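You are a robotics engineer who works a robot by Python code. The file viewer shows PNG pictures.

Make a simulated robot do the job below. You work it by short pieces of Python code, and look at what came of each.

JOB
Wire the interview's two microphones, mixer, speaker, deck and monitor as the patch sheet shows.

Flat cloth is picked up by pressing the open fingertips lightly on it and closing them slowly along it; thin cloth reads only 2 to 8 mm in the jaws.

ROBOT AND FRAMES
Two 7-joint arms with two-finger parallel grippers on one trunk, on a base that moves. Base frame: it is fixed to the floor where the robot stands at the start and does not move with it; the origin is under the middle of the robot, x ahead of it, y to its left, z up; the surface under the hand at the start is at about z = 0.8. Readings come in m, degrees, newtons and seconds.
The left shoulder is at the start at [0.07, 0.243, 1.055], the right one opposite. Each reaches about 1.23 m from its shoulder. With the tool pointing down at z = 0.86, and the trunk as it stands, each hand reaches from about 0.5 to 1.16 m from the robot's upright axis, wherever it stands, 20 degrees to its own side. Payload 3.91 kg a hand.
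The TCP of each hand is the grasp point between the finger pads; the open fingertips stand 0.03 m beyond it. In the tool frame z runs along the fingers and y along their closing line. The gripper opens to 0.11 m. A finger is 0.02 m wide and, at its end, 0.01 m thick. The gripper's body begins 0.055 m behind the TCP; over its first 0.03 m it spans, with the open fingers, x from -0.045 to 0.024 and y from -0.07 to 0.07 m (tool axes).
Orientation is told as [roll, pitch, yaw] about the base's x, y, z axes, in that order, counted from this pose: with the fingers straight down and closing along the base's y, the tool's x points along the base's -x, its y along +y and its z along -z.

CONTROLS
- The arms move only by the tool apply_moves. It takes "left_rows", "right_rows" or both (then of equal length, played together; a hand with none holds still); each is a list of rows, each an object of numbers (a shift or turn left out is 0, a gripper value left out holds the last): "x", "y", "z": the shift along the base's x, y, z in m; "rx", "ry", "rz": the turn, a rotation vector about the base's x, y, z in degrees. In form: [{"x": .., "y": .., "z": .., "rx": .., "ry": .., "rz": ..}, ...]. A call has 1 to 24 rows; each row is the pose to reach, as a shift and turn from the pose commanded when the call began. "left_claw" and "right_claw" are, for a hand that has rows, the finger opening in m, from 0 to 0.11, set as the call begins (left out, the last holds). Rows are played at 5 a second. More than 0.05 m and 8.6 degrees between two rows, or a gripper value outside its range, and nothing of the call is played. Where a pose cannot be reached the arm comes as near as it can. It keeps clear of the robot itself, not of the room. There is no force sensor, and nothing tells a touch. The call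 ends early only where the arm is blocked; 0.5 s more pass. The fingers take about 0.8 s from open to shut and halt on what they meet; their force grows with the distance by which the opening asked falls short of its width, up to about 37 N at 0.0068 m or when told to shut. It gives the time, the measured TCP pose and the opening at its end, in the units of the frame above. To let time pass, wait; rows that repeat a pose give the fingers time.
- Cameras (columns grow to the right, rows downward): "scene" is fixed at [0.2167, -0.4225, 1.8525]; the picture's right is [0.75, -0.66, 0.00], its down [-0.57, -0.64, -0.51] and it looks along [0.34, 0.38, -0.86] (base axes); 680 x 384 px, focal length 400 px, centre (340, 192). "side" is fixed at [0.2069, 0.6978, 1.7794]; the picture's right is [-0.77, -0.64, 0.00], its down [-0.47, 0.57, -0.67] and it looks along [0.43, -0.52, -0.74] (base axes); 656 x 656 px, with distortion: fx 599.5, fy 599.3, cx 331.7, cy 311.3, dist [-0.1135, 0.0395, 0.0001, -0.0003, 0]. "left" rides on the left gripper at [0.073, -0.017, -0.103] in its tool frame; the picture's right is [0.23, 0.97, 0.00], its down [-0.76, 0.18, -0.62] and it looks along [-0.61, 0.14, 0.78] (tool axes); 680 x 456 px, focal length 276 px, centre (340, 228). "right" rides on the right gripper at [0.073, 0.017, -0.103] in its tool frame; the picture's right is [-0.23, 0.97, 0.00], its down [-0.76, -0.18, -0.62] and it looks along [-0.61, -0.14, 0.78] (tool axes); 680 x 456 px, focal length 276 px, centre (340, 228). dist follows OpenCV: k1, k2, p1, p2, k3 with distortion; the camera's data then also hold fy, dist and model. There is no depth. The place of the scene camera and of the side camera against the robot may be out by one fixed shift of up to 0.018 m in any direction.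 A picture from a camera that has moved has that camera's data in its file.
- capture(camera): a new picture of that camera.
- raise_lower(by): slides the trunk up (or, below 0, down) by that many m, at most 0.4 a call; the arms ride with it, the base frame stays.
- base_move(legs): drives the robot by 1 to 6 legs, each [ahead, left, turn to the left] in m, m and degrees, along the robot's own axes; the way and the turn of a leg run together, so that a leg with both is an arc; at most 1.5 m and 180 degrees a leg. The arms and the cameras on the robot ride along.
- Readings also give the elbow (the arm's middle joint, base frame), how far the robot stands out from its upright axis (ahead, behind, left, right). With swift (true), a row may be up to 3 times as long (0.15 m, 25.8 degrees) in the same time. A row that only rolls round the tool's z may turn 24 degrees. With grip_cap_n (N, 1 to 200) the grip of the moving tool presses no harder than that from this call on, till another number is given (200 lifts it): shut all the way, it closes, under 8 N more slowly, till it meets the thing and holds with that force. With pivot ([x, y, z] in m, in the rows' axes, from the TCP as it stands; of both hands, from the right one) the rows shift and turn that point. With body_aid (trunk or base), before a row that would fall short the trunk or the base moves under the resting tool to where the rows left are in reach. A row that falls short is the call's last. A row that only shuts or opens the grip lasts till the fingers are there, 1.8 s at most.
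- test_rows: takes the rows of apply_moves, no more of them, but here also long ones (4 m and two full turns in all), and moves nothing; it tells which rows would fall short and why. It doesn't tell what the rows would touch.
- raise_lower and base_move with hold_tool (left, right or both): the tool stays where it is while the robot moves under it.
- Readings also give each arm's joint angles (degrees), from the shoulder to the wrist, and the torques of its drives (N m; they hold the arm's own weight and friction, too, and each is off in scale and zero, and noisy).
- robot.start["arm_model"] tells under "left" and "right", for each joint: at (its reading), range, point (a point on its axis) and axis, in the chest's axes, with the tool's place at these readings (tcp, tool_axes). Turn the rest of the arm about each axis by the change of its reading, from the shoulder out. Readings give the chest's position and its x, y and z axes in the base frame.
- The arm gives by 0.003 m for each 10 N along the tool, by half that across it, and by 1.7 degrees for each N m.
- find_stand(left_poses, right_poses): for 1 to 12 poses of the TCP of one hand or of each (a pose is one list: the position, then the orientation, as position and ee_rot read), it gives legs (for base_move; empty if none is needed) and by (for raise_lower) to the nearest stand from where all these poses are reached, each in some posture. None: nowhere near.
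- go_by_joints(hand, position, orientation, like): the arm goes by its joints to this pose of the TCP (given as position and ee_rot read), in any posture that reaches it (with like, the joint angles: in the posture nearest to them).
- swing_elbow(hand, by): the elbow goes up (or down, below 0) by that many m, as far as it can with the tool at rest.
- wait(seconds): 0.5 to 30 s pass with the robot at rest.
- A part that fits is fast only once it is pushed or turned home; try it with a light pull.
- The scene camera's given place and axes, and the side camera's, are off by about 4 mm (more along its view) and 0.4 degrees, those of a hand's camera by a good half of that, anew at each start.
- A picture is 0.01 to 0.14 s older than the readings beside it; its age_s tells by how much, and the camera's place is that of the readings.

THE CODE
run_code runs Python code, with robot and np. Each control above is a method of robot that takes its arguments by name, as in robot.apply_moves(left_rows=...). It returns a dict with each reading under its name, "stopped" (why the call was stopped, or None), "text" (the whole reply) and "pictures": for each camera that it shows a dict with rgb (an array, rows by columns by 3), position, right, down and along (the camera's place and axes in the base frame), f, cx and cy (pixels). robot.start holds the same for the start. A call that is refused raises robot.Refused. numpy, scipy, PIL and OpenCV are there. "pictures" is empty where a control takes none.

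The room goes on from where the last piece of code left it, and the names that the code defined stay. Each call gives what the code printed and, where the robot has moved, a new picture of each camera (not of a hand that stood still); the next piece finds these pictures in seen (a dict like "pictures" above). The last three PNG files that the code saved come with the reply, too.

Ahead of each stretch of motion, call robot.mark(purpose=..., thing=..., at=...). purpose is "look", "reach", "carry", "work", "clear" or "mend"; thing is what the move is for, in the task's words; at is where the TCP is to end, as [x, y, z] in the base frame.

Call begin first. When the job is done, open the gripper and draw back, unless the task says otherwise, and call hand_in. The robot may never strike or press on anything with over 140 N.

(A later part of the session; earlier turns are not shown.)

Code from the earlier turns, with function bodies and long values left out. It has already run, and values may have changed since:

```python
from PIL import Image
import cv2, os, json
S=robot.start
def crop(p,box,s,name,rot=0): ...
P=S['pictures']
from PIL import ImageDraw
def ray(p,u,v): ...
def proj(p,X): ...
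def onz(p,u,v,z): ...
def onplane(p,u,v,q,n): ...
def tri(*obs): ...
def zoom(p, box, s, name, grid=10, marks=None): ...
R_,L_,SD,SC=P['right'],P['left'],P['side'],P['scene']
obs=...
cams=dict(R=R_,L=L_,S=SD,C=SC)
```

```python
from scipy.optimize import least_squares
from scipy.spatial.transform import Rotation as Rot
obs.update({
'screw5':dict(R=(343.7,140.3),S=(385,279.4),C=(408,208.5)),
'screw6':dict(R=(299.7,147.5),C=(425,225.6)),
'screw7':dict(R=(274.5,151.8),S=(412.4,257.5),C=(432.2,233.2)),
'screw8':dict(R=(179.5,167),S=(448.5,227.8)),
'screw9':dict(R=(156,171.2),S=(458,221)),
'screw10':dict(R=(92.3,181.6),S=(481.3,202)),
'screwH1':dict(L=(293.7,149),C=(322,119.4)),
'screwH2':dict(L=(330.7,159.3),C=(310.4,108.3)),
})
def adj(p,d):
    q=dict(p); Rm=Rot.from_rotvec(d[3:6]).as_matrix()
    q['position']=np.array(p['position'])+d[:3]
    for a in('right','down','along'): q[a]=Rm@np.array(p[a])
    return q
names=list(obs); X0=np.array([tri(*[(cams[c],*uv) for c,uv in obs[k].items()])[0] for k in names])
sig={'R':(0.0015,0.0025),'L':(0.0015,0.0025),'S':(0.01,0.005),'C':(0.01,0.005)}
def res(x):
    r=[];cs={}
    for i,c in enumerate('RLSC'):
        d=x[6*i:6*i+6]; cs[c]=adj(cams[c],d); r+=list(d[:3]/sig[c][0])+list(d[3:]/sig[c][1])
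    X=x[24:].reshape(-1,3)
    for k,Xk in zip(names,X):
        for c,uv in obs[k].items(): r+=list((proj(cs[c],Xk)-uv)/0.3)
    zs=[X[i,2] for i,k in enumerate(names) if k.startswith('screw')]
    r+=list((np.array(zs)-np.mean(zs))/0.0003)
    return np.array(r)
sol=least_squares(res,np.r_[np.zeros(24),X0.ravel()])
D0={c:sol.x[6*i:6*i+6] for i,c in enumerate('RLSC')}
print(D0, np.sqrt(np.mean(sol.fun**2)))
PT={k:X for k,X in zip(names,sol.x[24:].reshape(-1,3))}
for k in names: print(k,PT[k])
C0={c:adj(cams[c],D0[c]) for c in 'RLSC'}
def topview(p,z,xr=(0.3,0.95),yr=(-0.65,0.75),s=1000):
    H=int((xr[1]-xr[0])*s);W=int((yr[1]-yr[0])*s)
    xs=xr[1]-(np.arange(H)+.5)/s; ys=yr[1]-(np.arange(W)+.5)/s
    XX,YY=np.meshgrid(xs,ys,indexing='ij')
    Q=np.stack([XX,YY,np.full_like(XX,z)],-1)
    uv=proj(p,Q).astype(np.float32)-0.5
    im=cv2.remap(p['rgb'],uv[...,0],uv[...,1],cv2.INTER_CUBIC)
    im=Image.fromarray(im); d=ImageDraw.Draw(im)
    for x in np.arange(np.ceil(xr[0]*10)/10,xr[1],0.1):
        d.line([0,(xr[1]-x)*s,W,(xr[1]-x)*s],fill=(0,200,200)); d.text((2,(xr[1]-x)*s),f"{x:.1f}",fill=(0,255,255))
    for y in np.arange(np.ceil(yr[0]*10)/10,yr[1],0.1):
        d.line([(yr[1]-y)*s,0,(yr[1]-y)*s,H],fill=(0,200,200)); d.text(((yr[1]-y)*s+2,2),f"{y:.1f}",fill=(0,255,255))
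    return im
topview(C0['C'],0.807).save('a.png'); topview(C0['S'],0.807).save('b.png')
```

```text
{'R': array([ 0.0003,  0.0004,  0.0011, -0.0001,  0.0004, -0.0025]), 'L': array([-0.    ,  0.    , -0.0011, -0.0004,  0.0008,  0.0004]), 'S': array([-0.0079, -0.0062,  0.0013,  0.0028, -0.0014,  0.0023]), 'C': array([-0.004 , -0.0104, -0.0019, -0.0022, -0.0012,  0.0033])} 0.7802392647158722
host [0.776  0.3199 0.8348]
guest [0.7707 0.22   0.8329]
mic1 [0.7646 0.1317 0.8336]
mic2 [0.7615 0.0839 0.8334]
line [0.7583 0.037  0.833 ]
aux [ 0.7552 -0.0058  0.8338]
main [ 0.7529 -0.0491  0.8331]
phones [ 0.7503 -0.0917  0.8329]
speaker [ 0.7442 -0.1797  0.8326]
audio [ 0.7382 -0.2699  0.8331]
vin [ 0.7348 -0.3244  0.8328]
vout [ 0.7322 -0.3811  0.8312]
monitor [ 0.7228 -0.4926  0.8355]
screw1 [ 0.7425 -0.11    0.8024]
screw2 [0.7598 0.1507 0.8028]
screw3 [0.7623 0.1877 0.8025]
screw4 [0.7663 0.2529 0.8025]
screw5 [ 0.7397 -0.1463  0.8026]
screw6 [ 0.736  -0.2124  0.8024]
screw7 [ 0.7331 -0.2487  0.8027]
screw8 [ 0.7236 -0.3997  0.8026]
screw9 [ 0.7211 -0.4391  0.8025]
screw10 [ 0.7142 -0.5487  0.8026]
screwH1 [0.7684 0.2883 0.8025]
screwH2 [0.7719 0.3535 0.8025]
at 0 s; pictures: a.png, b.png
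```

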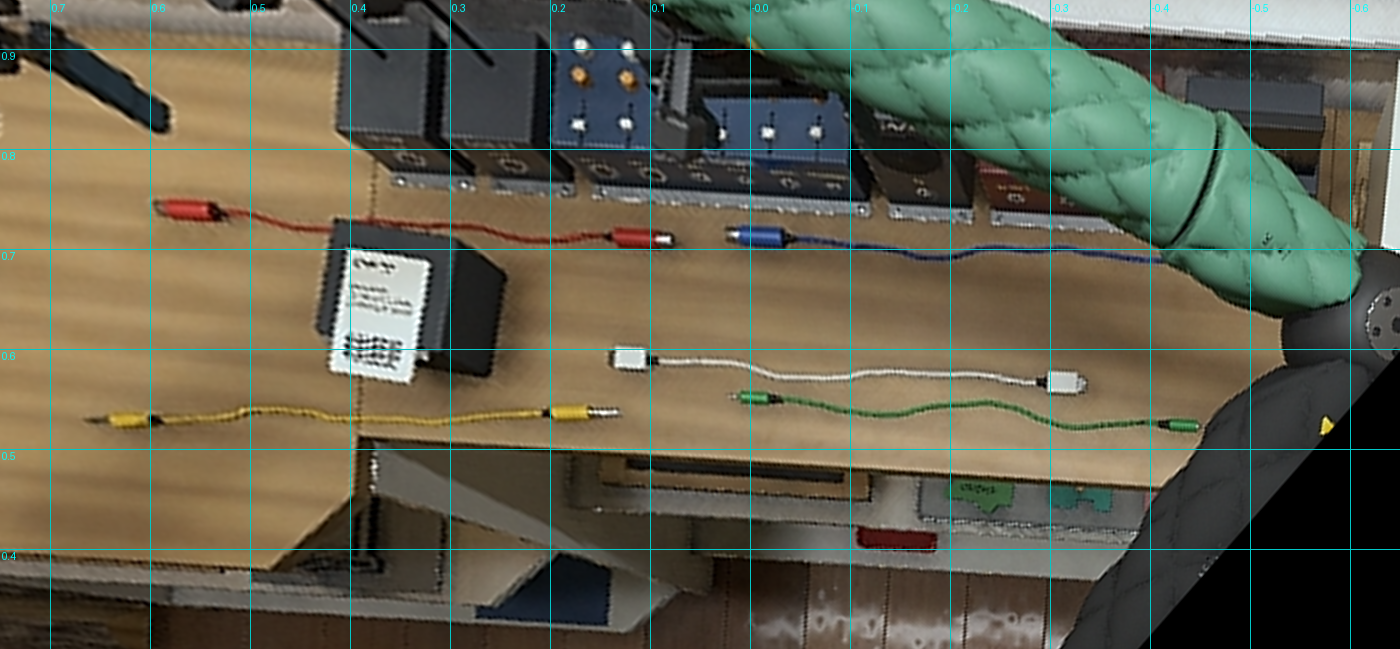

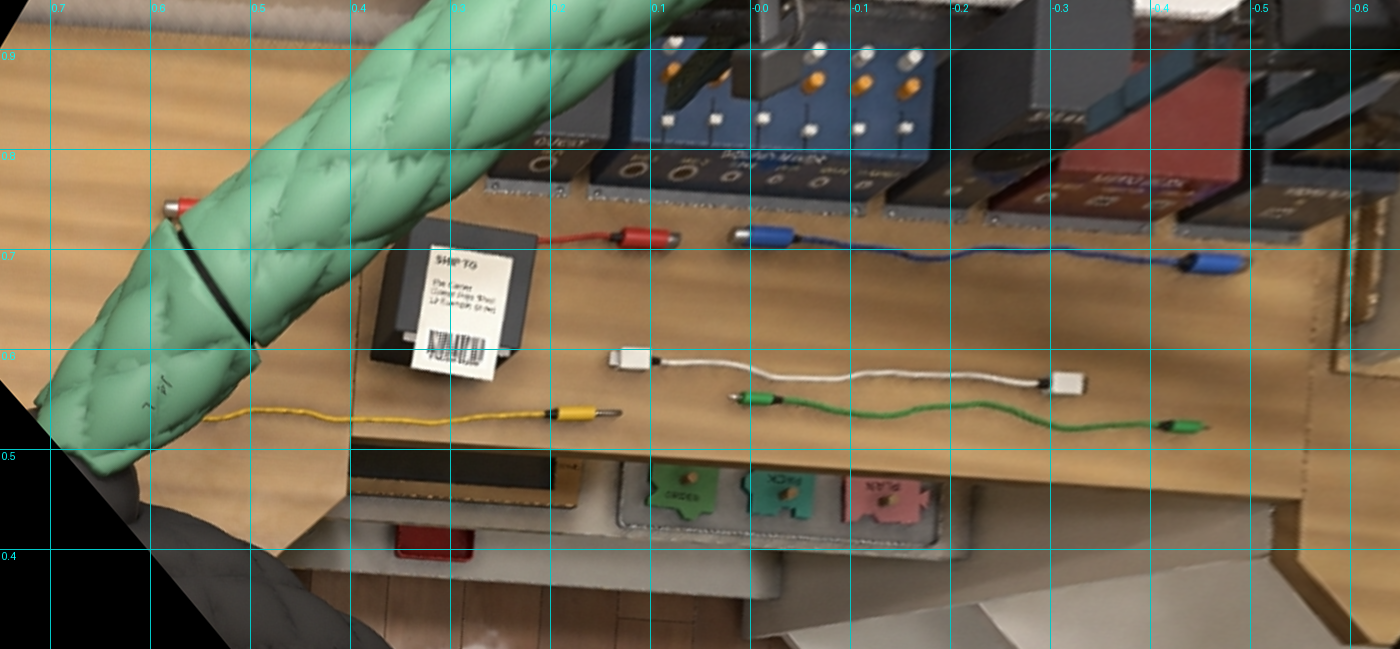

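```python
def T(**o):
    X,r=tri(*[(C0[c],*uv) for c,uv in o.items()]); return X,np.array(r).tolist()
print('printer BR top',T(C=(307.6,126.7),L=(263,98.7),S=(288.3,381.3)))
print('printer BL top',T(C=(289.7,103),L=(346.3,132.5)))
print('printer FL top',T(C=(261,115.6),L=(382.5,46)))
print('printer bottom',onz(C0['C'],309,140.7,0.8),onz(C0['C'],281,154,0.8))
print('mixer FL top',T(R=(611.5,126.3),S=(285.3,329.7),C=(347.6,128.4)))
print('mixer FR top',T(R=(369.5,165),S=(375.3,261),C=(406.6,188)))
print('guest FR top',T(R=(632.3,124),S=(277.5,335.5),C=(344,126)))
print('host FL top',T(L=(333,184.7),C=(310.4,91)))
print('spk FL top',T(R=(354.5,200),S=(383.5,230)))
print('deck FL top',T(R=(273.3,179),S=(410.8,234.7)))
print('deck FR top',T(R=(153.5,196.5),S=(452,203.5)))
print('mon FL top',T(R=(137,199),S=(457.3,198.7)))
print('mon FR top',T(R=(55.7,211.5),S=(485.3,178.7)))
print('mon screen FR top',T(R=(19,256),S=(484.5,151.5)))
print('red R: body front, rear, tip',T(R=(527,73.5),L=(158,81)),T(R=(567,66),L=(190,90)),T(R=(514,75.3),L=(150,78.8)))
print('blue L: body front, rear, tip',T(R=(458,94.3),L=(97.5,70.5)),T(R=(423.5,100.2),L=(62,59.5)),T(R=(469,92.3),L=(110,73.5)))
zoom(P['right'],(500,45,590,95),12,'a.png',5)
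zoom(P['right'],(0,100,200,300),5,'b.png')
zoom(P['scene'],(480,230,680,384),5,'c.png')
```

```text
printer BR top (array([0.6782, 0.2462, 0.874 ]), [[0.1, -0.1], [-0.6, -0.6], [-0.3, 0.2]])
printer BL top (array([0.6961, 0.3613, 0.8749]), [[0.0, 0.0], [0.0, -0.1]])
printer FL top (array([0.5911, 0.3764, 0.8788]), [[-0.5, 0.1], [-1.0, 1.3]])
printer bottom [0.679  0.2481 0.8   ] [0.5768 0.2658 0.8   ]
mixer FL top (array([0.767 , 0.1571, 0.8747]), [[0.7, 0.3], [0.1, 0.1], [0.1, 0.2]])
mixer FR top (array([ 0.7488, -0.1164,  0.876 ]), [[0.5, -1.0], [0.1, -0.0], [0.5, -0.2]])
guest FR top (array([0.7687, 0.1766, 0.873 ]), [[-2.5, -0.4], [0.6, 0.3], [-0.0, -1.0]])
host FL top (array([0.7824, 0.3611, 0.8712]), [[-0.0, 0.2], [-0.1, 0.1]])
spk FL top (array([ 0.7484, -0.1387,  0.9506]), [[0.1, 0.4], [0.1, 0.1]])
deck FL top (array([ 0.7395, -0.239 ,  0.8775]), [[-0.3, -0.6], [-0.3, -0.2]])
deck FR top (array([ 0.7307, -0.4082,  0.8723]), [[0.0, 0.1], [0.0, -0.0]])
mon FL top (array([ 0.7263, -0.425 ,  0.8795]), [[0.4, 0.2], [0.2, -0.0]])
mon FR top (array([ 0.7215, -0.5597,  0.87  ]), [[0.5, -0.3], [0.1, -0.3]])
mon screen FR top (array([ 0.7357, -0.553 ,  0.9486]), [[-0.0, 0.6], [0.1, 0.2]])
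red R: body front, rear, tip (array([0.7066, 0.0872, 0.8136]), [[-0.0, 0.1], [-0.0, -0.1]]) (array([0.7084, 0.1311, 0.8148]), [[0.0, -0.2], [-0.0, 0.1]]) (array([0.7068, 0.0744, 0.8095]), [[0.0, 0.6], [-0.0, -0.5]])
blue L: body front, rear, tip (array([0.7116, 0.007 , 0.8137]), [[0.0, 0.2], [-0.0, -0.2]]) (array([ 0.7081, -0.0358,  0.8146]), [[-0.0, -0.0], [-0.0, 0.0]]) (array([0.7128, 0.0212, 0.8111]), [[-0.0, -0.1], [-0.0, 0.1]])
at 0 s; pictures: a.png, b.png, c.png
```

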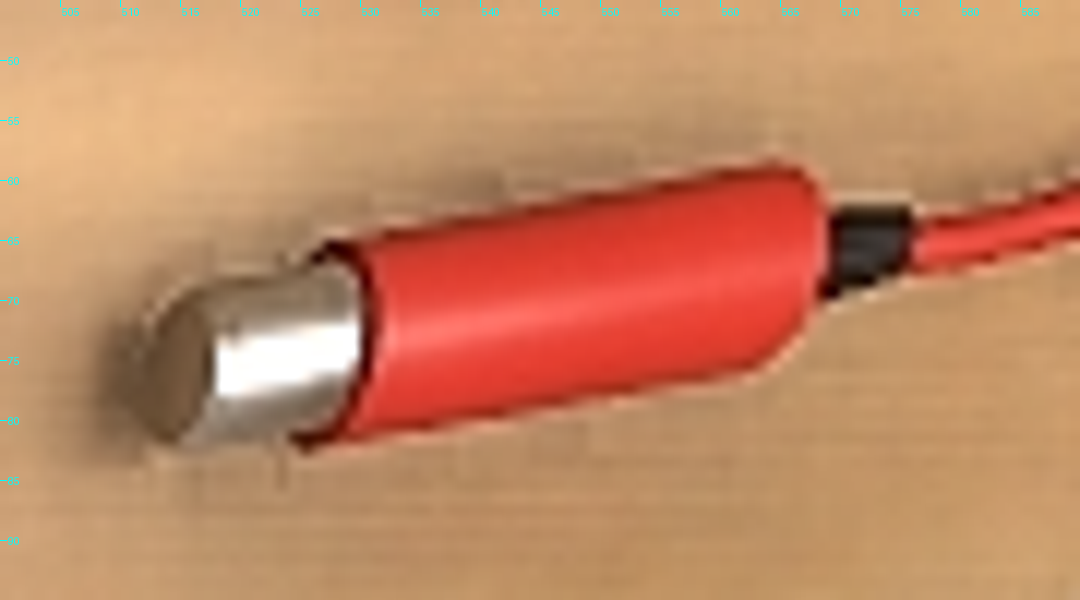

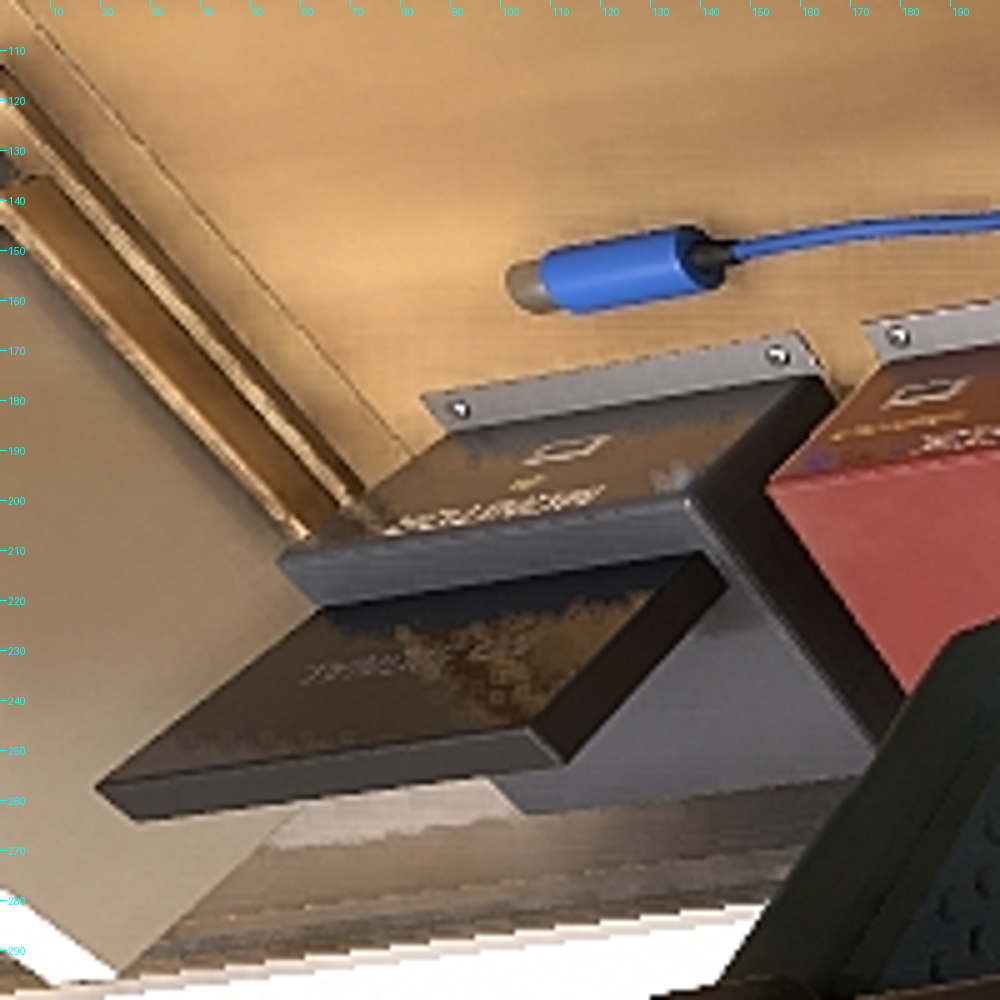

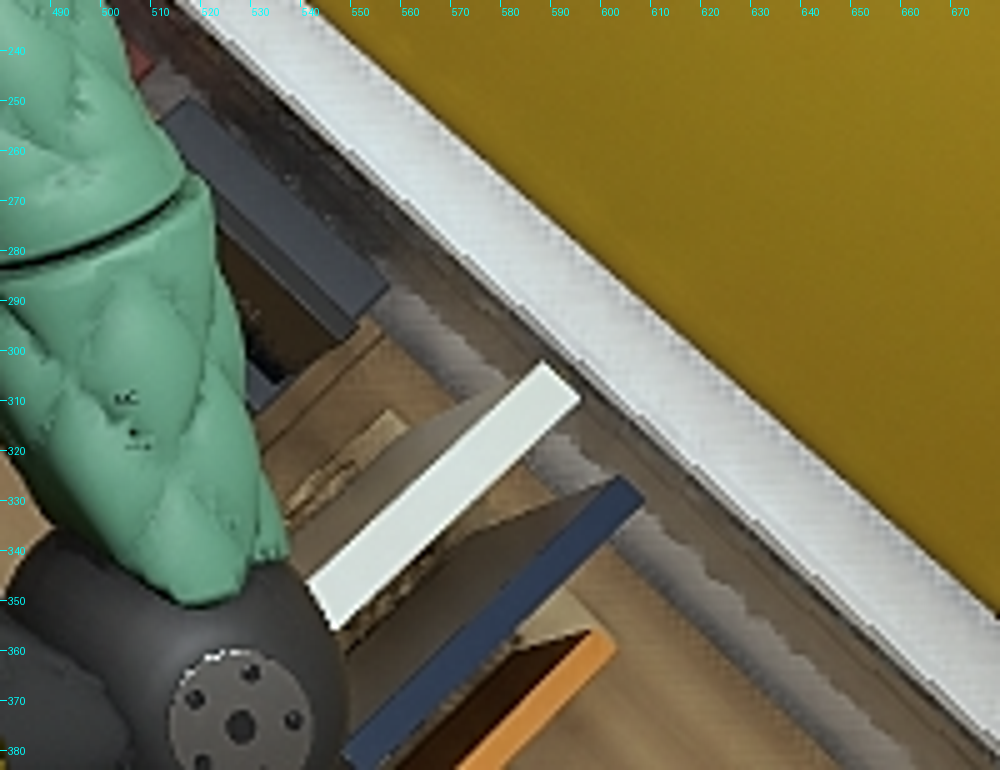

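```python
R0=np.diag([-1.,1,-1])
def Rtool(rpy): return Rot.from_euler('xyz',rpy,degrees=True).as_matrix()@R0
def rpy_of(Rm): return Rot.from_matrix(Rm@R0.T).as_euler('xyz',degrees=True)
def cam_in_tool(p,pos,rpy):
    Rt=Rtool(rpy); q=dict(p); q['position']=Rt.T@(np.array(p['position'])-np.array(pos))
    for a in('right','down','along'): q[a]=Rt.T@np.array(p[a])
    return q
for h in('left','right'):
    q=cam_in_tool(P[h],S[h+'_position'],S[h+'_ee_rot']); print(h,S[h+'_position'],S[h+'_ee_rot'],q['position'],q['right'],q['down'],q['along'])
qr=cam_in_tool(P['right'],S['right_position'],S['right_ee_rot'])
for uv in[(128,301),(555,240),(78,380),(622,318)]: print('plate',onplane(qr,*uv,[0.024,0,0],[1,0,0]))
for uv in[(444.3,145),(444.3,168),(470,205),(492,247)]: print('finger+ inner',onplane(qr,*uv,[0,0.055,0],[0,1,0]))
for uv in[(235.5,190.3),(250,217),(220,288),(178,293)]: print('finger- inner',onplane(qr,*uv,[0,-0.055,0],[0,1,0]))
zoom(P['right'],(420,125,620,305),5,'a.png')
zoom(P['right'],(100,170,280,330),6,'b.png')
zoom(P['side'],(385,60,505,240),6,'c.png')
print(S['text'])
```

```text
left [0.6411, 0.339, 1.1518] [0.0, 0.0, -0.1] [ 0.0729 -0.0165 -0.1034] [0.2292 0.9734 0.0004] [-0.7619  0.1796 -0.6224] [-0.6059  0.1424  0.7827]
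right [0.6672, -0.1331, 1.0845] [-0.2, 0.0, 0.0] [ 0.0731  0.0147 -0.1045] [-0.2268  0.9739 -0.0032] [-0.7611 -0.1793 -0.6233] [-0.6077 -0.139   0.7819]
plate [ 0.024  -0.0575 -0.0565]
plate [ 0.024   0.0514 -0.0592]
plate [ 0.024  -0.0555 -0.0777]
plate [ 0.024   0.0507 -0.0784]
finger+ inner [0.0068 0.055  0.0336]
finger+ inner [-0.0064  0.055   0.0335]
finger+ inner [-0.0054  0.055  -0.0041]
finger+ inner [-0.0091  0.055  -0.0272]
finger- inner [ 0.0127 -0.055   0.021 ]
finger- inner [-0.0051 -0.055   0.021 ]
finger- inner [-0.0052 -0.055  -0.0292]
finger- inner [ 0.0125 -0.055  -0.0454]
t: 0.0
left_position: [0.6411, 0.339, 1.1518]
left_ee_rot: [0.0, 0.0, -0.1]
left_gripper_width: 0.1099
left_joint angles: [100.7, 60.4, -68.8, 112.9, 107.7, -115.3, 57.5]
left_joint torques: [36.46, -5.2, 16.77, -2.21, -0.31, -0.36, -0.38]
left_elbow: [0.3596, 0.695, 1.1223]
right_position: [0.6672, -0.1331, 1.0845]
right_ee_rot: [-0.2, 0.0, 0.0]
right_gripper_width: 0.1099
right_joint angles: [89.7, 39.8, -63.2, 113.0, -79.6, 114.3, -104.7]
right_joint torques: [56.41, -1.19, 9.83, -4.02, -0.41, 0.5, 0.48]
right_elbow: [0.5056, -0.5648, 1.069]
trunk travel left (down, up): [-0.5, 0.44]
robot x, y, heading: [0.0009, -0.0012, -0.1]
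stands out: [0.722, 0.27, 0.789, 0.655]
chest position: [0.01, 0.0016, 1.0555]
chest axes: [[1.0, 0.0, -0.0091], [0.0, 1.0, -0.0014], [0.0091, 0.0014, 1.0]]
at 0 s; pictures: a.png, b.png, c.png
```

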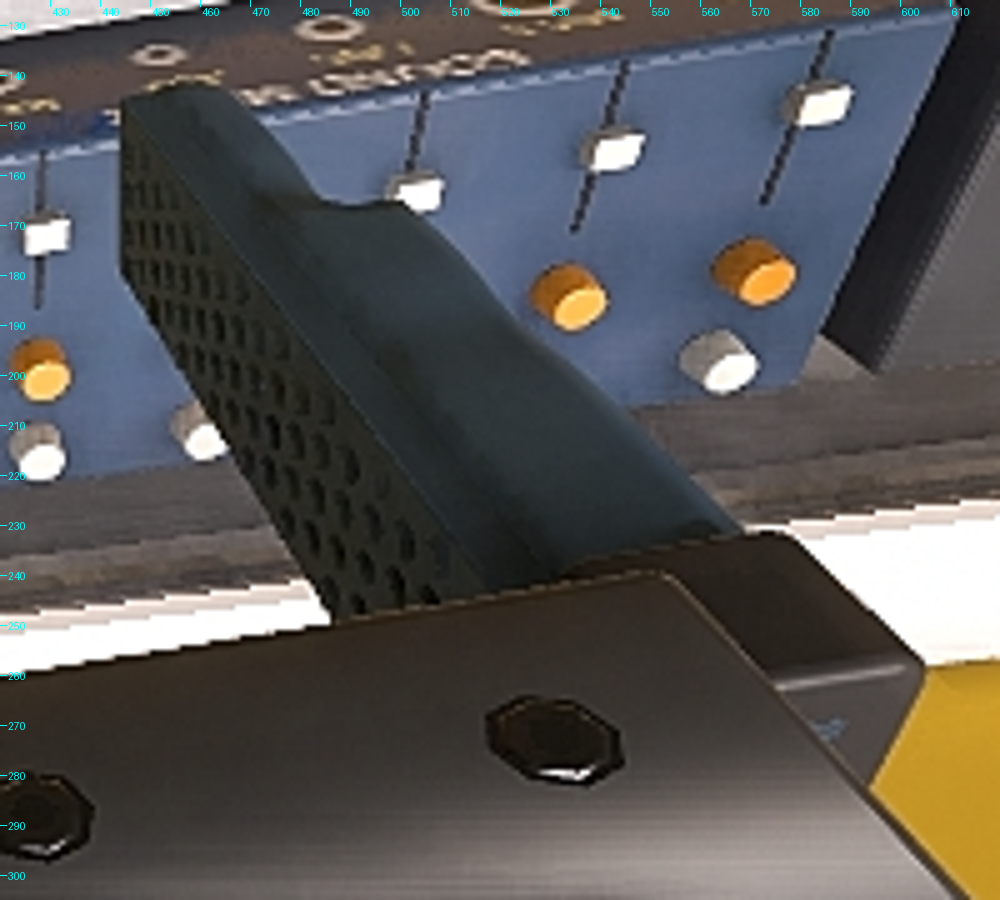

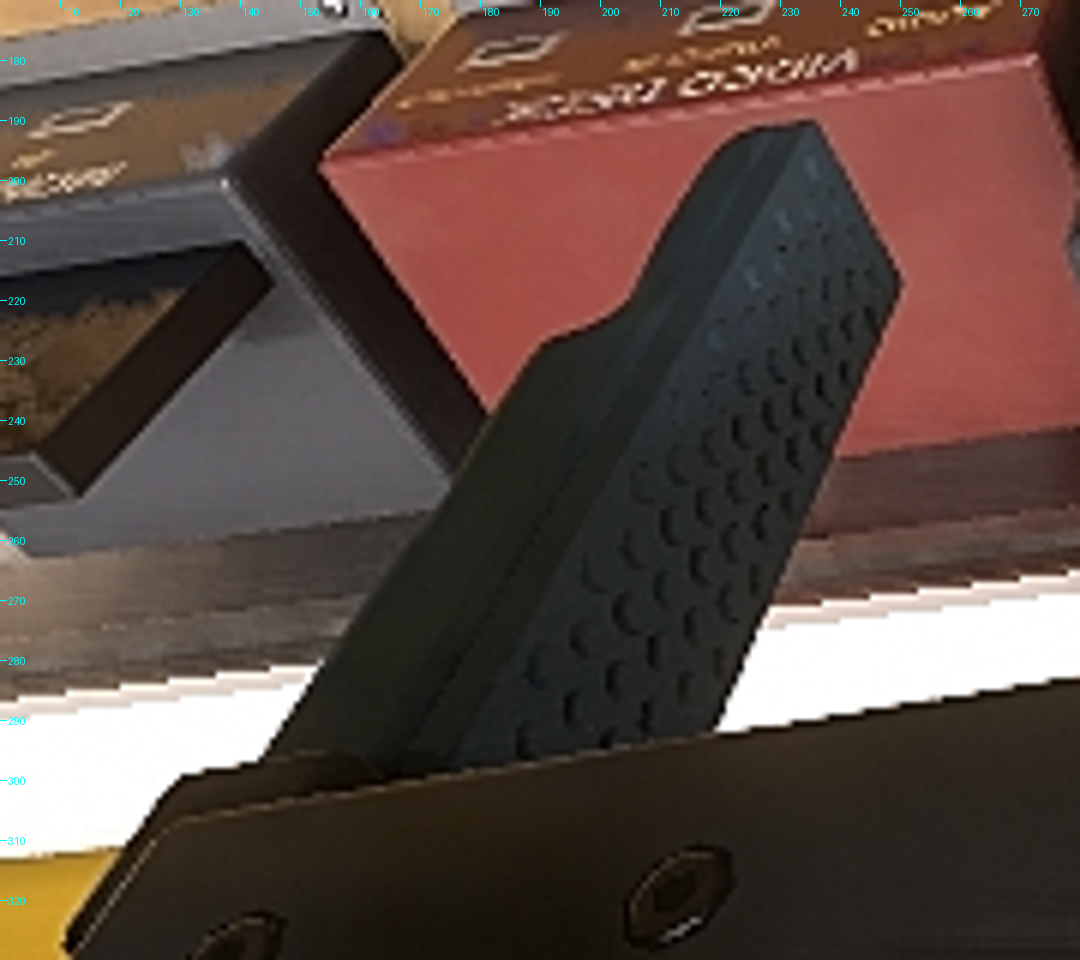

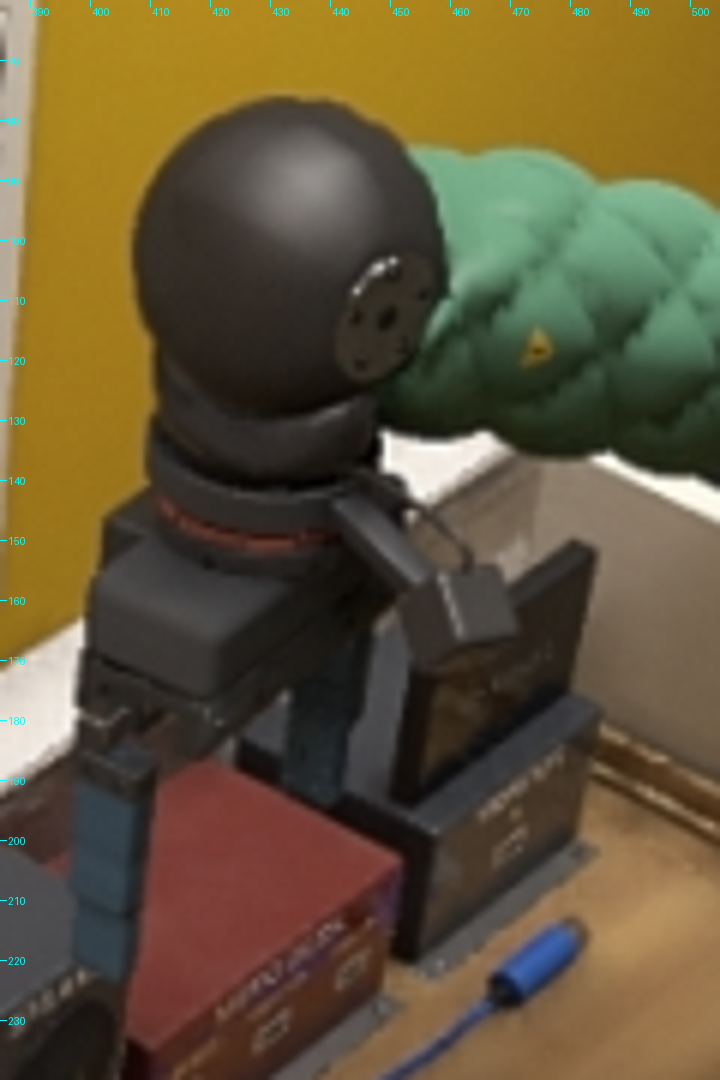

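```python
def unit(v): v=np.array(v,float); return v/np.linalg.norm(v)
def mount(h):
    s=1 if h=='right' else -1
    pos=np.array([0.073,0.017*s,-0.103]); hz=unit([-0.073,-0.017*s,0]); cz=0.782
    al=hz*np.sqrt(1-cz*cz)+np.array([0,0,cz]); rt=unit([-0.017*s,0.073,0]); dn=np.cross(al,rt)
    return pos,np.stack([rt,dn,al],1)
def toolpose(h,p):
    pos,M=mount(h); Cw=np.stack([p['right'],p['down'],p['along']],1)
    Rt=Rot.from_matrix(Cw@M.T).as_matrix()
    return np.array(p['position'])-Rt@pos,Rt
for h in('left','right'):
    t,Rt=toolpose(h,P[h]); print(h,t,rpy_of(Rt))
def cylpts(c,a,r,l0,l1,n=48):
    a=unit(a); u=unit(np.cross(a,[0,0,1.])); w=np.cross(u,a); th=np.linspace(0,2*np.pi,n,endpoint=False)
    ring=r*(np.outer(np.cos(th),u)+np.outer(np.sin(th),w))
    return np.r_[c+a*l0+ring,c+a*l1+ring]
def hull(uv):
    idx=cv2.convexHull(uv.astype(np.float32),returnPoints=False)[:,0]; return uv[idx]
def sdist(poly,pts):
    a=poly; b=np.roll(poly,-1,0); e=b-a; L=np.linalg.norm(e,axis=1); k=L>1e-6; a,e,L=a[k],e[k],L[k]
    n=np.stack([e[:,1],-e[:,0]],1)/L[:,None]
    if ((poly.mean(0)-a)*n).sum(1).mean()>0: n=-n
    return ((pts[:,None,:]-a[None])*n[None]).sum(2).max(1)
def score(rgb,col):
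    f=rgb.astype(float); r,g,b=f[...,0],f[...,1],f[...,2]; s=r+g+b+20
    if col=='red': return (r-1.75*g)/s*3
    if col=='blue': return (b-r)/s*3
    if col=='green': return (g-r-0.02*s)/s*3
    if col=='yellow': return (g-1.9*b)/s*3-0.1
    if col=='white': return (b-0.76*r)/s*6
def contour(p,col,box,up=4,thr=0.0):
    x0,y0,x1,y1=box
    sc=score(p['rgb'],col)[y0:y1,x0:x1].astype(np.float32)
    sc=cv2.resize(sc,None,fx=up,fy=up,interpolation=cv2.INTER_LINEAR)
    m=(sc>thr).astype(np.uint8)
    cs,_=cv2.findContours(m,cv2.RETR_EXTERNAL,cv2.CHAIN_APPROX_NONE)
    c=max(cs,key=cv2.contourArea)[:,0,:].astype(float)
    return ((c+0.5)/up+[x0,y0])[::2]
def overlay(p,box,s,name,polys=(),pts=(),grid=10):
    im=zoom(p,box,s,name,grid); d=ImageDraw.Draw(im)
    for po in polys:
        q=[tuple((x-np.array(box[:2]))*s) for x in po]; d.line(q+q[:1],fill=(0,255,0))
    for pp in pts:
        for x in pp:
            x=(x-np.array(box[:2]))*s; d.point(tuple(x),fill=(255,0,255))
    im.save(name); return im
def boxof(p,X,m=6):
    uv=proj(p,X); H,W=p['rgb'].shape[:2]
    return (max(0,int(uv[:,0].min()-m)),max(0,int(uv[:,1].min()-m)),min(W,int(uv[:,0].max()+m+1)),min(H,int(uv[:,1].max()+m+1)))
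def dirv(yaw,pitch=0): 
    y,p=np.radians([yaw,pitch]); return np.array([np.cos(y)*np.cos(p),np.sin(y)*np.cos(p),np.sin(p)])
def fitcyl(views,col,c,yaw,r,L,free=('x','y','yaw'),pitch=0,show=None):
    par=dict(x=c[0],y=c[1],z=c[2],yaw=yaw,pitch=pitch,r=r,L=L)
    def pts(q): return cylpts(np.array([q['x'],q['y'],q['z']]),dirv(q['yaw'],q['pitch']),q['r'],-q['L']/2,q['L']/2)
    boxes=[boxof(p,pts(par)) for p in views]; cons=[contour(p,col,b) for p,b in zip(views,boxes)]
    sc={k:(1 if k in('yaw','pitch') else 1e-3) for k in par}
    def f(x):
        q=dict(par); q.update({k:par[k]+v*sc[k] for k,v in zip(free,x)})
        return np.concatenate([sdist(hull(proj(p,pts(q))),cn) for p,cn in zip(views,cons)])
    s=least_squares(f,np.zeros(len(free)),loss='soft_l1',f_scale=1,diff_step=None)
    s=least_squares(f,s.x,loss='cauchy',f_scale=0.5)
    q=dict(par); q.update({k:par[k]+v*sc[k] for k,v in zip(free,s.x)})
    if show:
        ims=[overlay(p,b,max(2,int(500/(b[2]-b[0]))),'tmp.jpg',[hull(proj(p,pts(q)))],[cn]) for p,b,cn in zip(views,boxes,cons)]
        tile(ims,show)
    return {k:round(float(v),4) for k,v in q.items()},round(float(np.median(np.abs(s.fun))),2)
def tile(ims,name,cols=None):
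    cols=cols or len(ims); rows=(len(ims)+cols-1)//cols
    w=max(i.width for i in ims);h=max(i.height for i in ims)
    o=Image.new('RGB',(w*cols,h*rows))
    for k,i in enumerate(ims): o.paste(i,((k%cols)*w,(k//cols)*h))
    o.save(name)
al=('x','y','z','yaw','r','L')
print('RR',fitcyl([C0['R'],C0['L'],C0['S']],'red',(0.7075,0.109,0.81),-92,0.01,0.042,al,show='a.png'))
print('BL',fitcyl([C0['R'],C0['L'],C0['S']],'blue',(0.71,-0.014,0.81),86,0.01,0.042,al,show='b.png'))
print('RL',fitcyl([C0['L'],C0['C']],'red',(0.739,0.56,0.81),86,0.01,0.042,show='c.png'))
print('BR',fitcyl([C0['R'],C0['S']],'blue',(0.686,-0.465,0.81),-94,0.01,0.042))
```

```text
left [0.6411 0.3396 1.1521] [-0.0366  0.0601  0.0404]
right [ 0.6672 -0.135   1.086 ] [-0.0234 -0.0469 -0.0001]
RR ({'x': 0.7089, 'y': 0.11, 'z': 0.8115, 'yaw': -93.7276, 'pitch': 0.0, 'r': 0.0095, 'L': 0.041}, 0.19)
BL ({'x': 0.7104, 'y': -0.0137, 'z': 0.8136, 'yaw': 86.6436, 'pitch': 0.0, 'r': 0.0092, 'L': 0.0403}, 0.16)
RL ({'x': 0.7373, 'y': 0.5533, 'z': 0.81, 'yaw': 86.3623, 'pitch': 0.0, 'r': 0.01, 'L': 0.042}, 0.27)
BR ({'x': 0.6855, 'y': -0.4569, 'z': 0.81, 'yaw': -94.1476, 'pitch': 0.0, 'r': 0.01, 'L': 0.042}, 0.55)
at 0 s; pictures: a.png, b.png, c.png
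```

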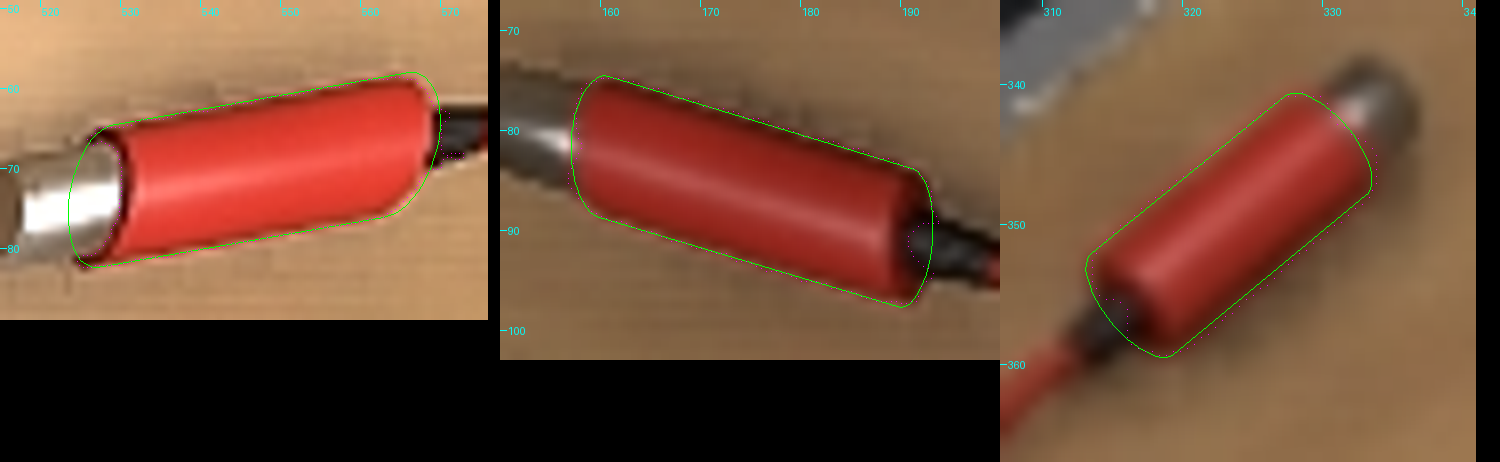

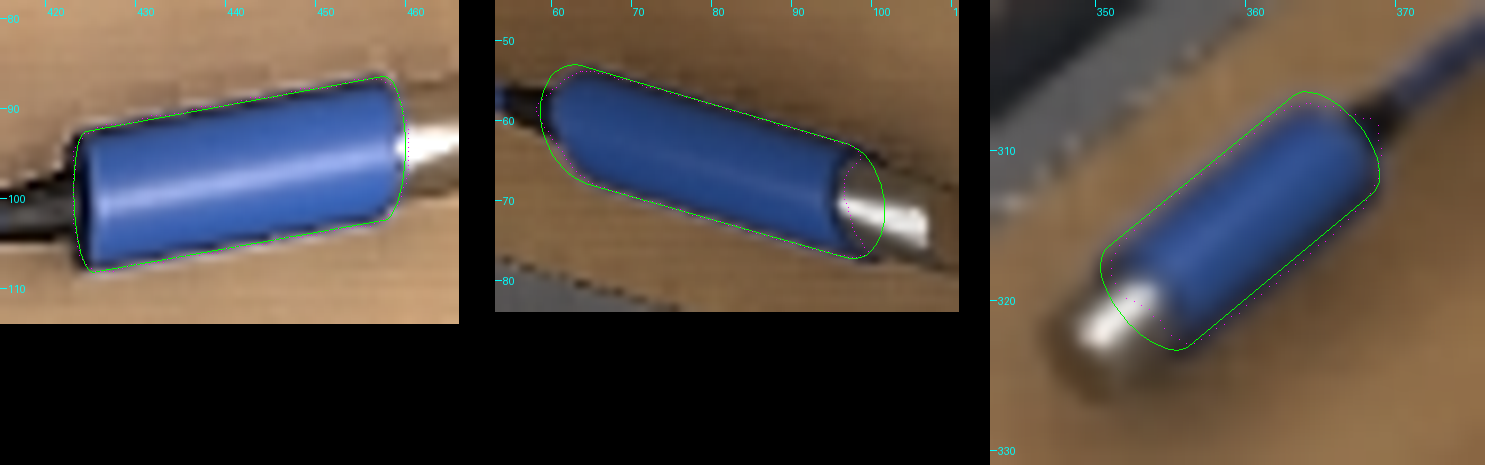

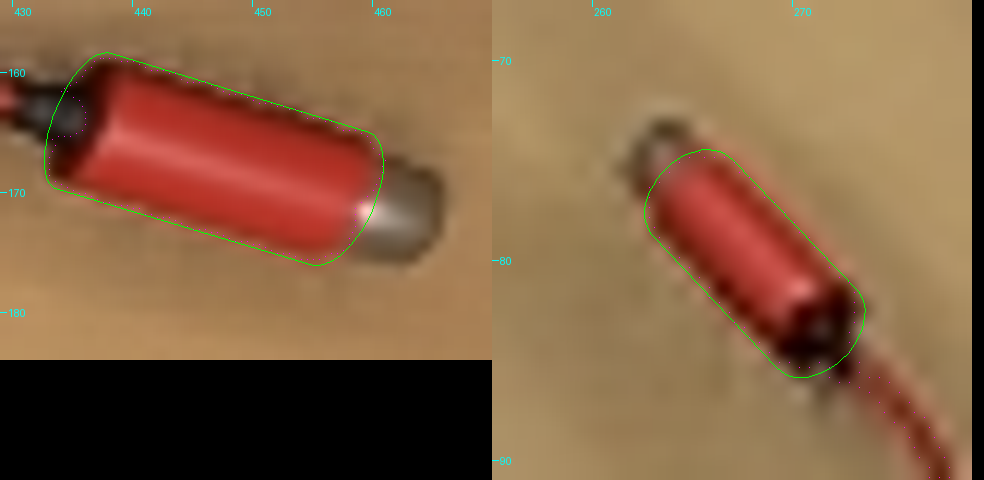

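```python
from scipy.interpolate import PchipInterpolator, CubicSpline
CMD={h:list(toolpose(h,P[h])) for h in('left','right')}
for h in CMD: CMD[h][1]=Rtool([0,0,0])
ROWYAW=-3.6
A_=dirv(ROWYAW); B_=np.array([-A_[1],A_[0],0]); Z_=np.array([0,0,1.])
def Rg(yaw,tilt,lean=0,pitch=0):
    # tool for a plug whose tip points along yaw; tilt: hand leans back to the cable; lean: roll about the plug's axis
    return Rot.from_euler('ZYXY'[:3],[yaw,-pitch,lean],degrees=True).as_matrix()@Rot.from_euler('y',-tilt,degrees=True).as_matrix()@R0
def tcp_for(pt,Rt,g): return np.array(pt)-Rt@np.array(g)
def row(h,pos,Rt):
    d=np.array(pos)-CMD[h][0]; rv=np.degrees(Rot.from_matrix(Rt@CMD[h][1].T).as_rotvec())
    return dict(x=float(d[0]),y=float(d[1]),z=float(d[2]),rx=float(rv[0]),ry=float(rv[1]),rz=float(rv[2]))
def curve(h,wps,knots=None):
    ps=[CMD[h][0]]+[np.array(w[0],float) for w in wps]; Rs=[CMD[h][1]]+[w[1] for w in wps]
    es=np.array([Rot.from_matrix(r@R0.T).as_euler('xyz',degrees=True) for r in Rs]); es[:,2]=np.degrees(np.unwrap(np.radians(es[:,2])))
    ps=np.array(ps)
    if knots is None:
        seg=[max(np.linalg.norm(ps[i+1]-ps[i])/0.05,np.degrees(Rot.from_matrix(Rs[i+1]@Rs[i].T).magnitude())/8.6,1e-3) for i in range(len(ps)-1)]
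        knots=np.r_[0,np.cumsum(seg)]
    k=np.array(knots,float)/knots[-1]
    f=PchipInterpolator(k,np.c_[ps,es])
    def g(s):
        v=f(s); return v[:3],Rtool(v[3:])
    return g
def ease(n,a=0.25):
    t=np.linspace(0,1,2001); v=np.minimum(1,np.minimum((t+0.03)/a,(1.03-t)/a)); s=np.r_[0,np.cumsum((v[1:]+v[:-1])/2)]; s/=s[-1]
    return np.interp(np.arange(1,n+1)/n,t,s)
def plan(left=None,right=None,step=0.045,turn=8.0,n=None,knots=None):
    gs={h:curve(h,w,knots) for h,w in(('left',left),('right',right)) if w}
    for m in ([n] if n else range(1,120)):
        ss=ease(m); ok=True; out={}
        for h,g in gs.items():
            q=[tuple(CMD[h])]+[g(s) for s in ss]; out[h]=q[1:]
            for a,b in zip(q[:-1],q[1:]):
                if np.linalg.norm(a[0]-b[0])>step or np.degrees(Rot.from_matrix(b[1]@a[1].T).magnitude())>turn: ok=False
        if ok or n: return out
def test(pl):
    n=len(next(iter(pl.values()))); idx=np.unique(np.linspace(0,n-1,min(n,24)).round().astype(int))
    r=robot.test_rows(**{h+'_rows':[row(h,*q[i]) for i in idx] for h,q in pl.items()}); return r['text']
DESK=0.801
gX=(0,0,0.0235)
RLc=np.array([0.7373,0.5533,DESK+0.0095]); RRc=np.array([0.7089,0.110,DESK+0.0095])
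RL_R=Rg(86.4,15); RR_R=Rg(-93.6,15)
up=lambda z:np.array([0,0,z])
pl=plan(left=[(tcp_for(RLc,RL_R,gX)+up(0.11),Rg(80,15)),(tcp_for(RLc,RL_R,gX)+up(0.05),RL_R)],right=[(tcp_for(RRc,RR_R,gX)+up(0.11)+[-0.01,0,0],Rg(-86,15)),(tcp_for(RRc,RR_R,gX)+up(0.05),RR_R)])
print(len(pl['left'])); print(test(pl))
Ri=Rg(ROWYAW,15)
r=robot.test_rows(left_rows=[row('left',tcp_for(RLc,RL_R,gX),RL_R),row('left',tcp_for(RLc,RL_R,gX)+up(0.1),RL_R),row('left',tcp_for(PT['host']-A_*0.04,Ri,gX)+up(.1),Ri),row('left',tcp_for(PT['host']-A_*0.02,Ri,gX),Ri)],
 right_rows=[row('right',tcp_for(RRc,RR_R,gX),RR_R),row('right',tcp_for(RRc,RR_R,gX)+up(0.1),RR_R),row('right',tcp_for(PT['mic1']-A_*0.04,Ri,gX)+up(.1),Ri),row('right',tcp_for(PT['mic1']-A_*0.02,Ri,gX),Ri)])
print(r)
```

```text
18
every row is in reach
{'stopped': None, 'text': 'every row is in reach', 'every row is in reach': '', 'pictures': {}}
at 0 s; pictures: scene, side
```

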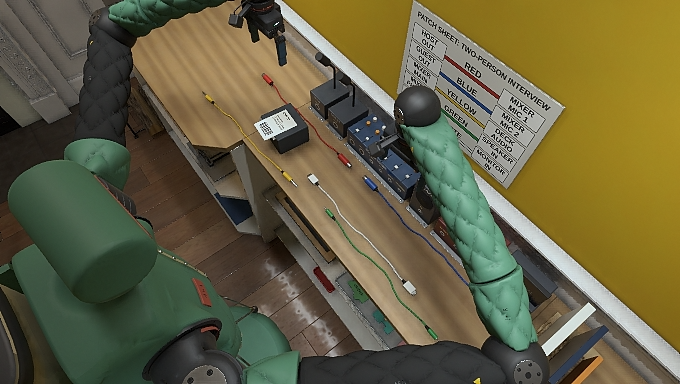

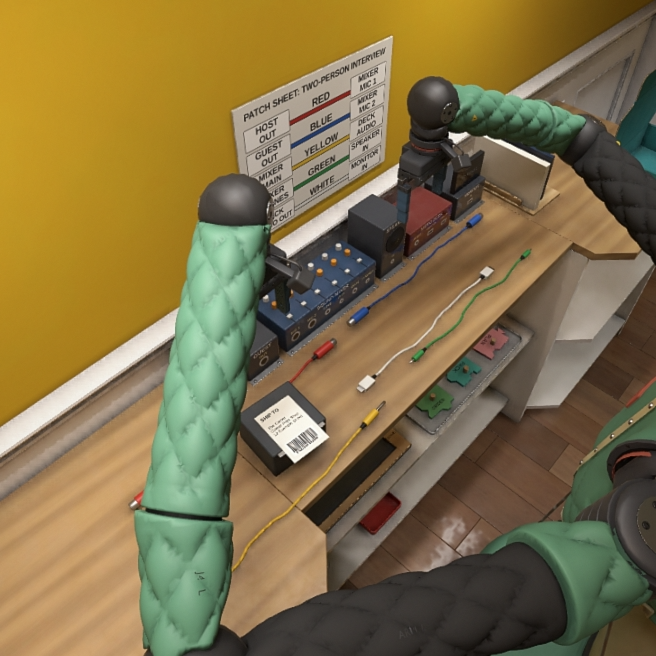

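```python
LOG=[]; LAST={}
def state(r,hs=('left','right')):
    for h in hs:
        s=f"{h}: w={r[h+'_gripper_width']} elbow={r[h+'_elbow']} j={r[h+'_joint angles']} tq={r[h+'_joint torques']}"
        if h in r['pictures']:
            t,Rt=toolpose(h,r['pictures'][h]); s+=f"\n   cam-tcp={t} err(mm)={np.round((t-CMD[h][0])*1e3,2)} rot err={np.round(np.degrees(Rot.from_matrix(Rt@CMD[h][1].T).as_rotvec()),2)} read err={np.round((np.array(r[h+'_position'])-CMD[h][0])*1e3,1)}"
        print(s)
def play(pl,claws=None,hold=0,quiet=False,**kw):
    pl={h:list(q)+[q[-1]]*hold for h,q in pl.items()}
    n=len(next(iter(pl.values()))); k=int(np.ceil(n/24)); cuts=np.linspace(0,n,k+1).round().astype(int)
    for a,b in zip(cuts[:-1],cuts[1:]):
        args={h+'_rows':[row(h,*x) for x in q[a:b]] for h,q in pl.items()}
        for h,w in (claws or {}).items(): args[h+'_claw']=w
        r=robot.apply_moves(**args,**kw)
        for h,q in pl.items(): CMD[h]=[np.array(q[b-1][0]),q[b-1][1]]
        LOG.append(r); LAST.update(r['pictures'])
        if r['stopped']: print('STOPPED',r['stopped'],r['text']); break
    if not quiet: print('t',r['t'],'chest',r['chest position'],'pics',list(r['pictures'])); state(r,list(pl))
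    return r
robot.mark(purpose='reach',thing='red cable, both plugs',at=tcp_for(RLc,RL_R,gX).tolist())
r=play(pl,dict(left=0.04,right=0.04))
print(r['text'])
```

```text
t 4.8 chest [0.0094, 0.0045, 1.0546] pics []
left: w=0.0401 elbow=[0.2858, 0.7388, 1.0727] j=[95.6, 70.3, -94.3, 104.2, 78.7, -97.8, 119.5] tq=[35.89, -1.5, 20.28, 1.89, -0.43, -0.47, -0.64]
right: w=0.0397 elbow=[0.5958, -0.3231, 1.1505] j=[101.0, 12.4, -100.7, 96.4, -81.5, 95.6, -4.1] tq=[63.18, -0.01, 10.87, -3.76, -0.2, 0.72, 0.38]
t: 4.8
left_position: [0.7356, 0.5456, 0.884]
left_ee_rot: [0.1, -14.9, 86.5]
left_gripper_width: 0.0401
left_joint angles: [95.6, 70.3, -94.3, 104.2, 78.7, -97.8, 119.5]
left_joint torques: [35.89, -1.5, 20.28, 1.89, -0.43, -0.47, -0.64]
left_elbow: [0.2858, 0.7388, 1.0727]
right_position: [0.7071, 0.1153, 0.8844]
right_ee_rot: [-0.1, -15.1, -93.6]
right_gripper_width: 0.0397
right_joint angles: [101.0, 12.4, -100.7, 96.4, -81.5, 95.6, -4.1]
right_joint torques: [63.18, -0.01, 10.87, -3.76, -0.2, 0.72, 0.38]
right_elbow: [0.5958, -0.3231, 1.1505]
left joints allow a turn about the tool's z of: [290.0, -50.0]
right joints allow a turn about the tool's z of: [180.0, -160.0]
trunk travel left (down, up): [-0.5, 0.44]
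robot x, y, heading: [0.0009, -0.0012, -0.1]
stands out: [0.791, 0.27, 0.827, 0.393]
chest position: [0.0094, 0.0045, 1.0546]
chest axes: [[1.0, 0.0, -0.0095], [0.0, 1.0, -0.0042], [0.0095, 0.0042, 0.9999]]
at 5 s; pictures: scene, right, left, side
```

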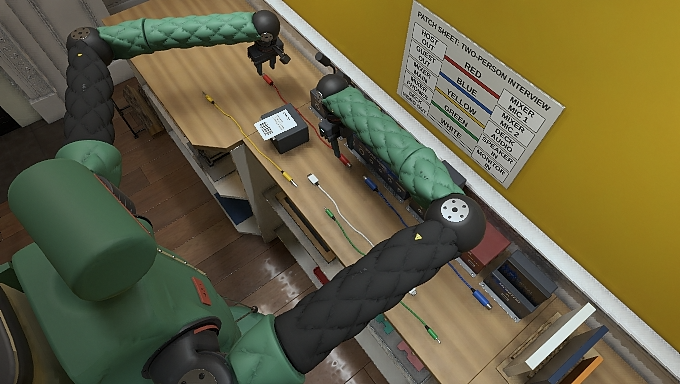

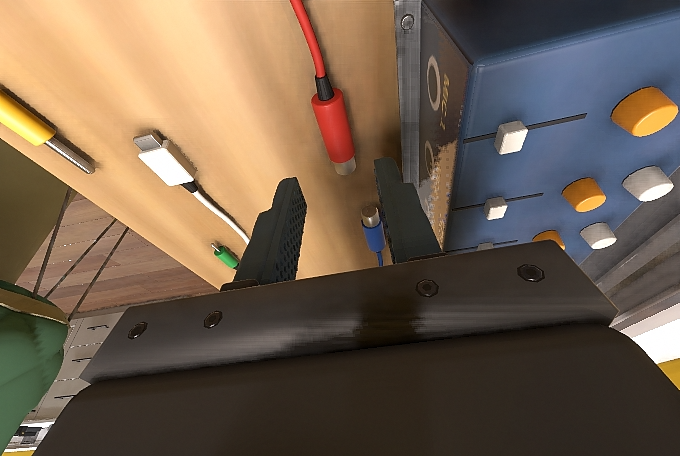

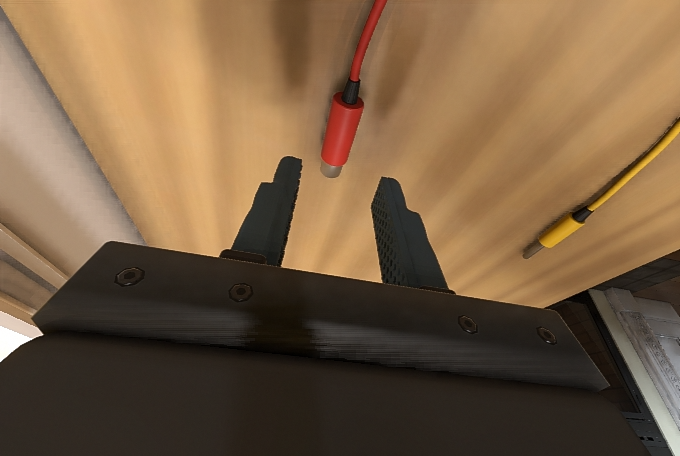

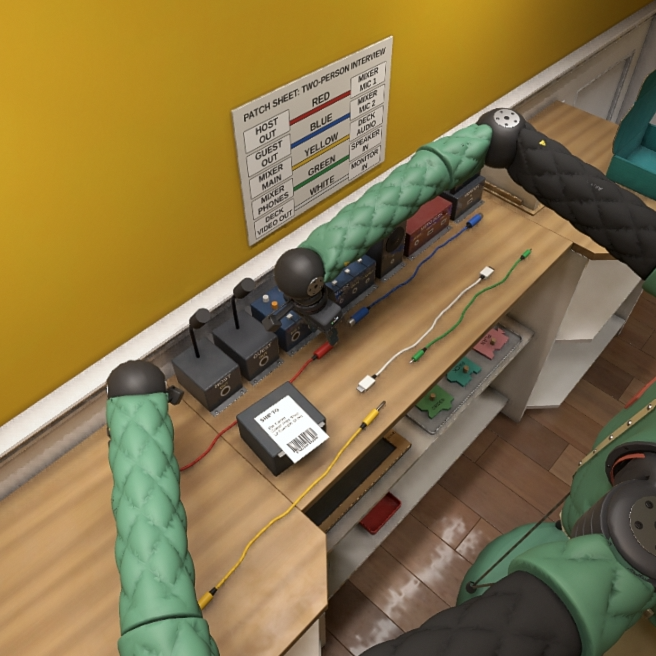

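```python
DB={'R0':P['right'],'L0':P['left'],'S0':P['side'],'C0':P['scene']}
def snap(tag,cs=('left','right','side','scene')):
    out={}
    for c in cs:
        p=robot.capture(camera=c)['pictures'][c]; DB[{'left':'L','right':'R','side':'S','scene':'C'}[c]+str(tag)]=p; out[c]=p
        if c in CMD:
            t,Rt=toolpose(c,p); print(f"{c} cam-tcp={t} err(mm)={np.round((t-CMD[c][0])*1e3,2)} rot err={np.round(np.degrees(Rot.from_matrix(Rt@CMD[c][1].T).as_rotvec()),2)}")
    return out
q=snap(1)
for h in CMD: print(h,toolpose(h,seen[h])[0],CMD[h][0], np.abs(seen[h]['rgb'].astype(int)-q[h]['rgb']).mean())
zoom(q['right'],(260,0,480,280),5,'a.png')
zoom(q['left'],(230,60,460,300),5,'b.png')
zoom(q['side'],(160,270,300,430),7,'c.png')
```

```text
left cam-tcp=[0.7345 0.5466 0.8852] err(mm)=[-2.38 -0.61  2.04] rot err=[0.   0.18 0.15]
right cam-tcp=[0.7086 0.1153 0.8837] err(mm)=[-0.68 -0.76  0.48] rot err=[-0.14  0.33 -0.04]
left [0.7345 0.5466 0.8852] [0.7369 0.5472 0.8832] 1.8651799535603715
right [0.7086 0.1153 0.8837] [0.7093 0.1161 0.8832] 6.697610294117647
at 5 s; pictures: a.png, b.png, c.png
```

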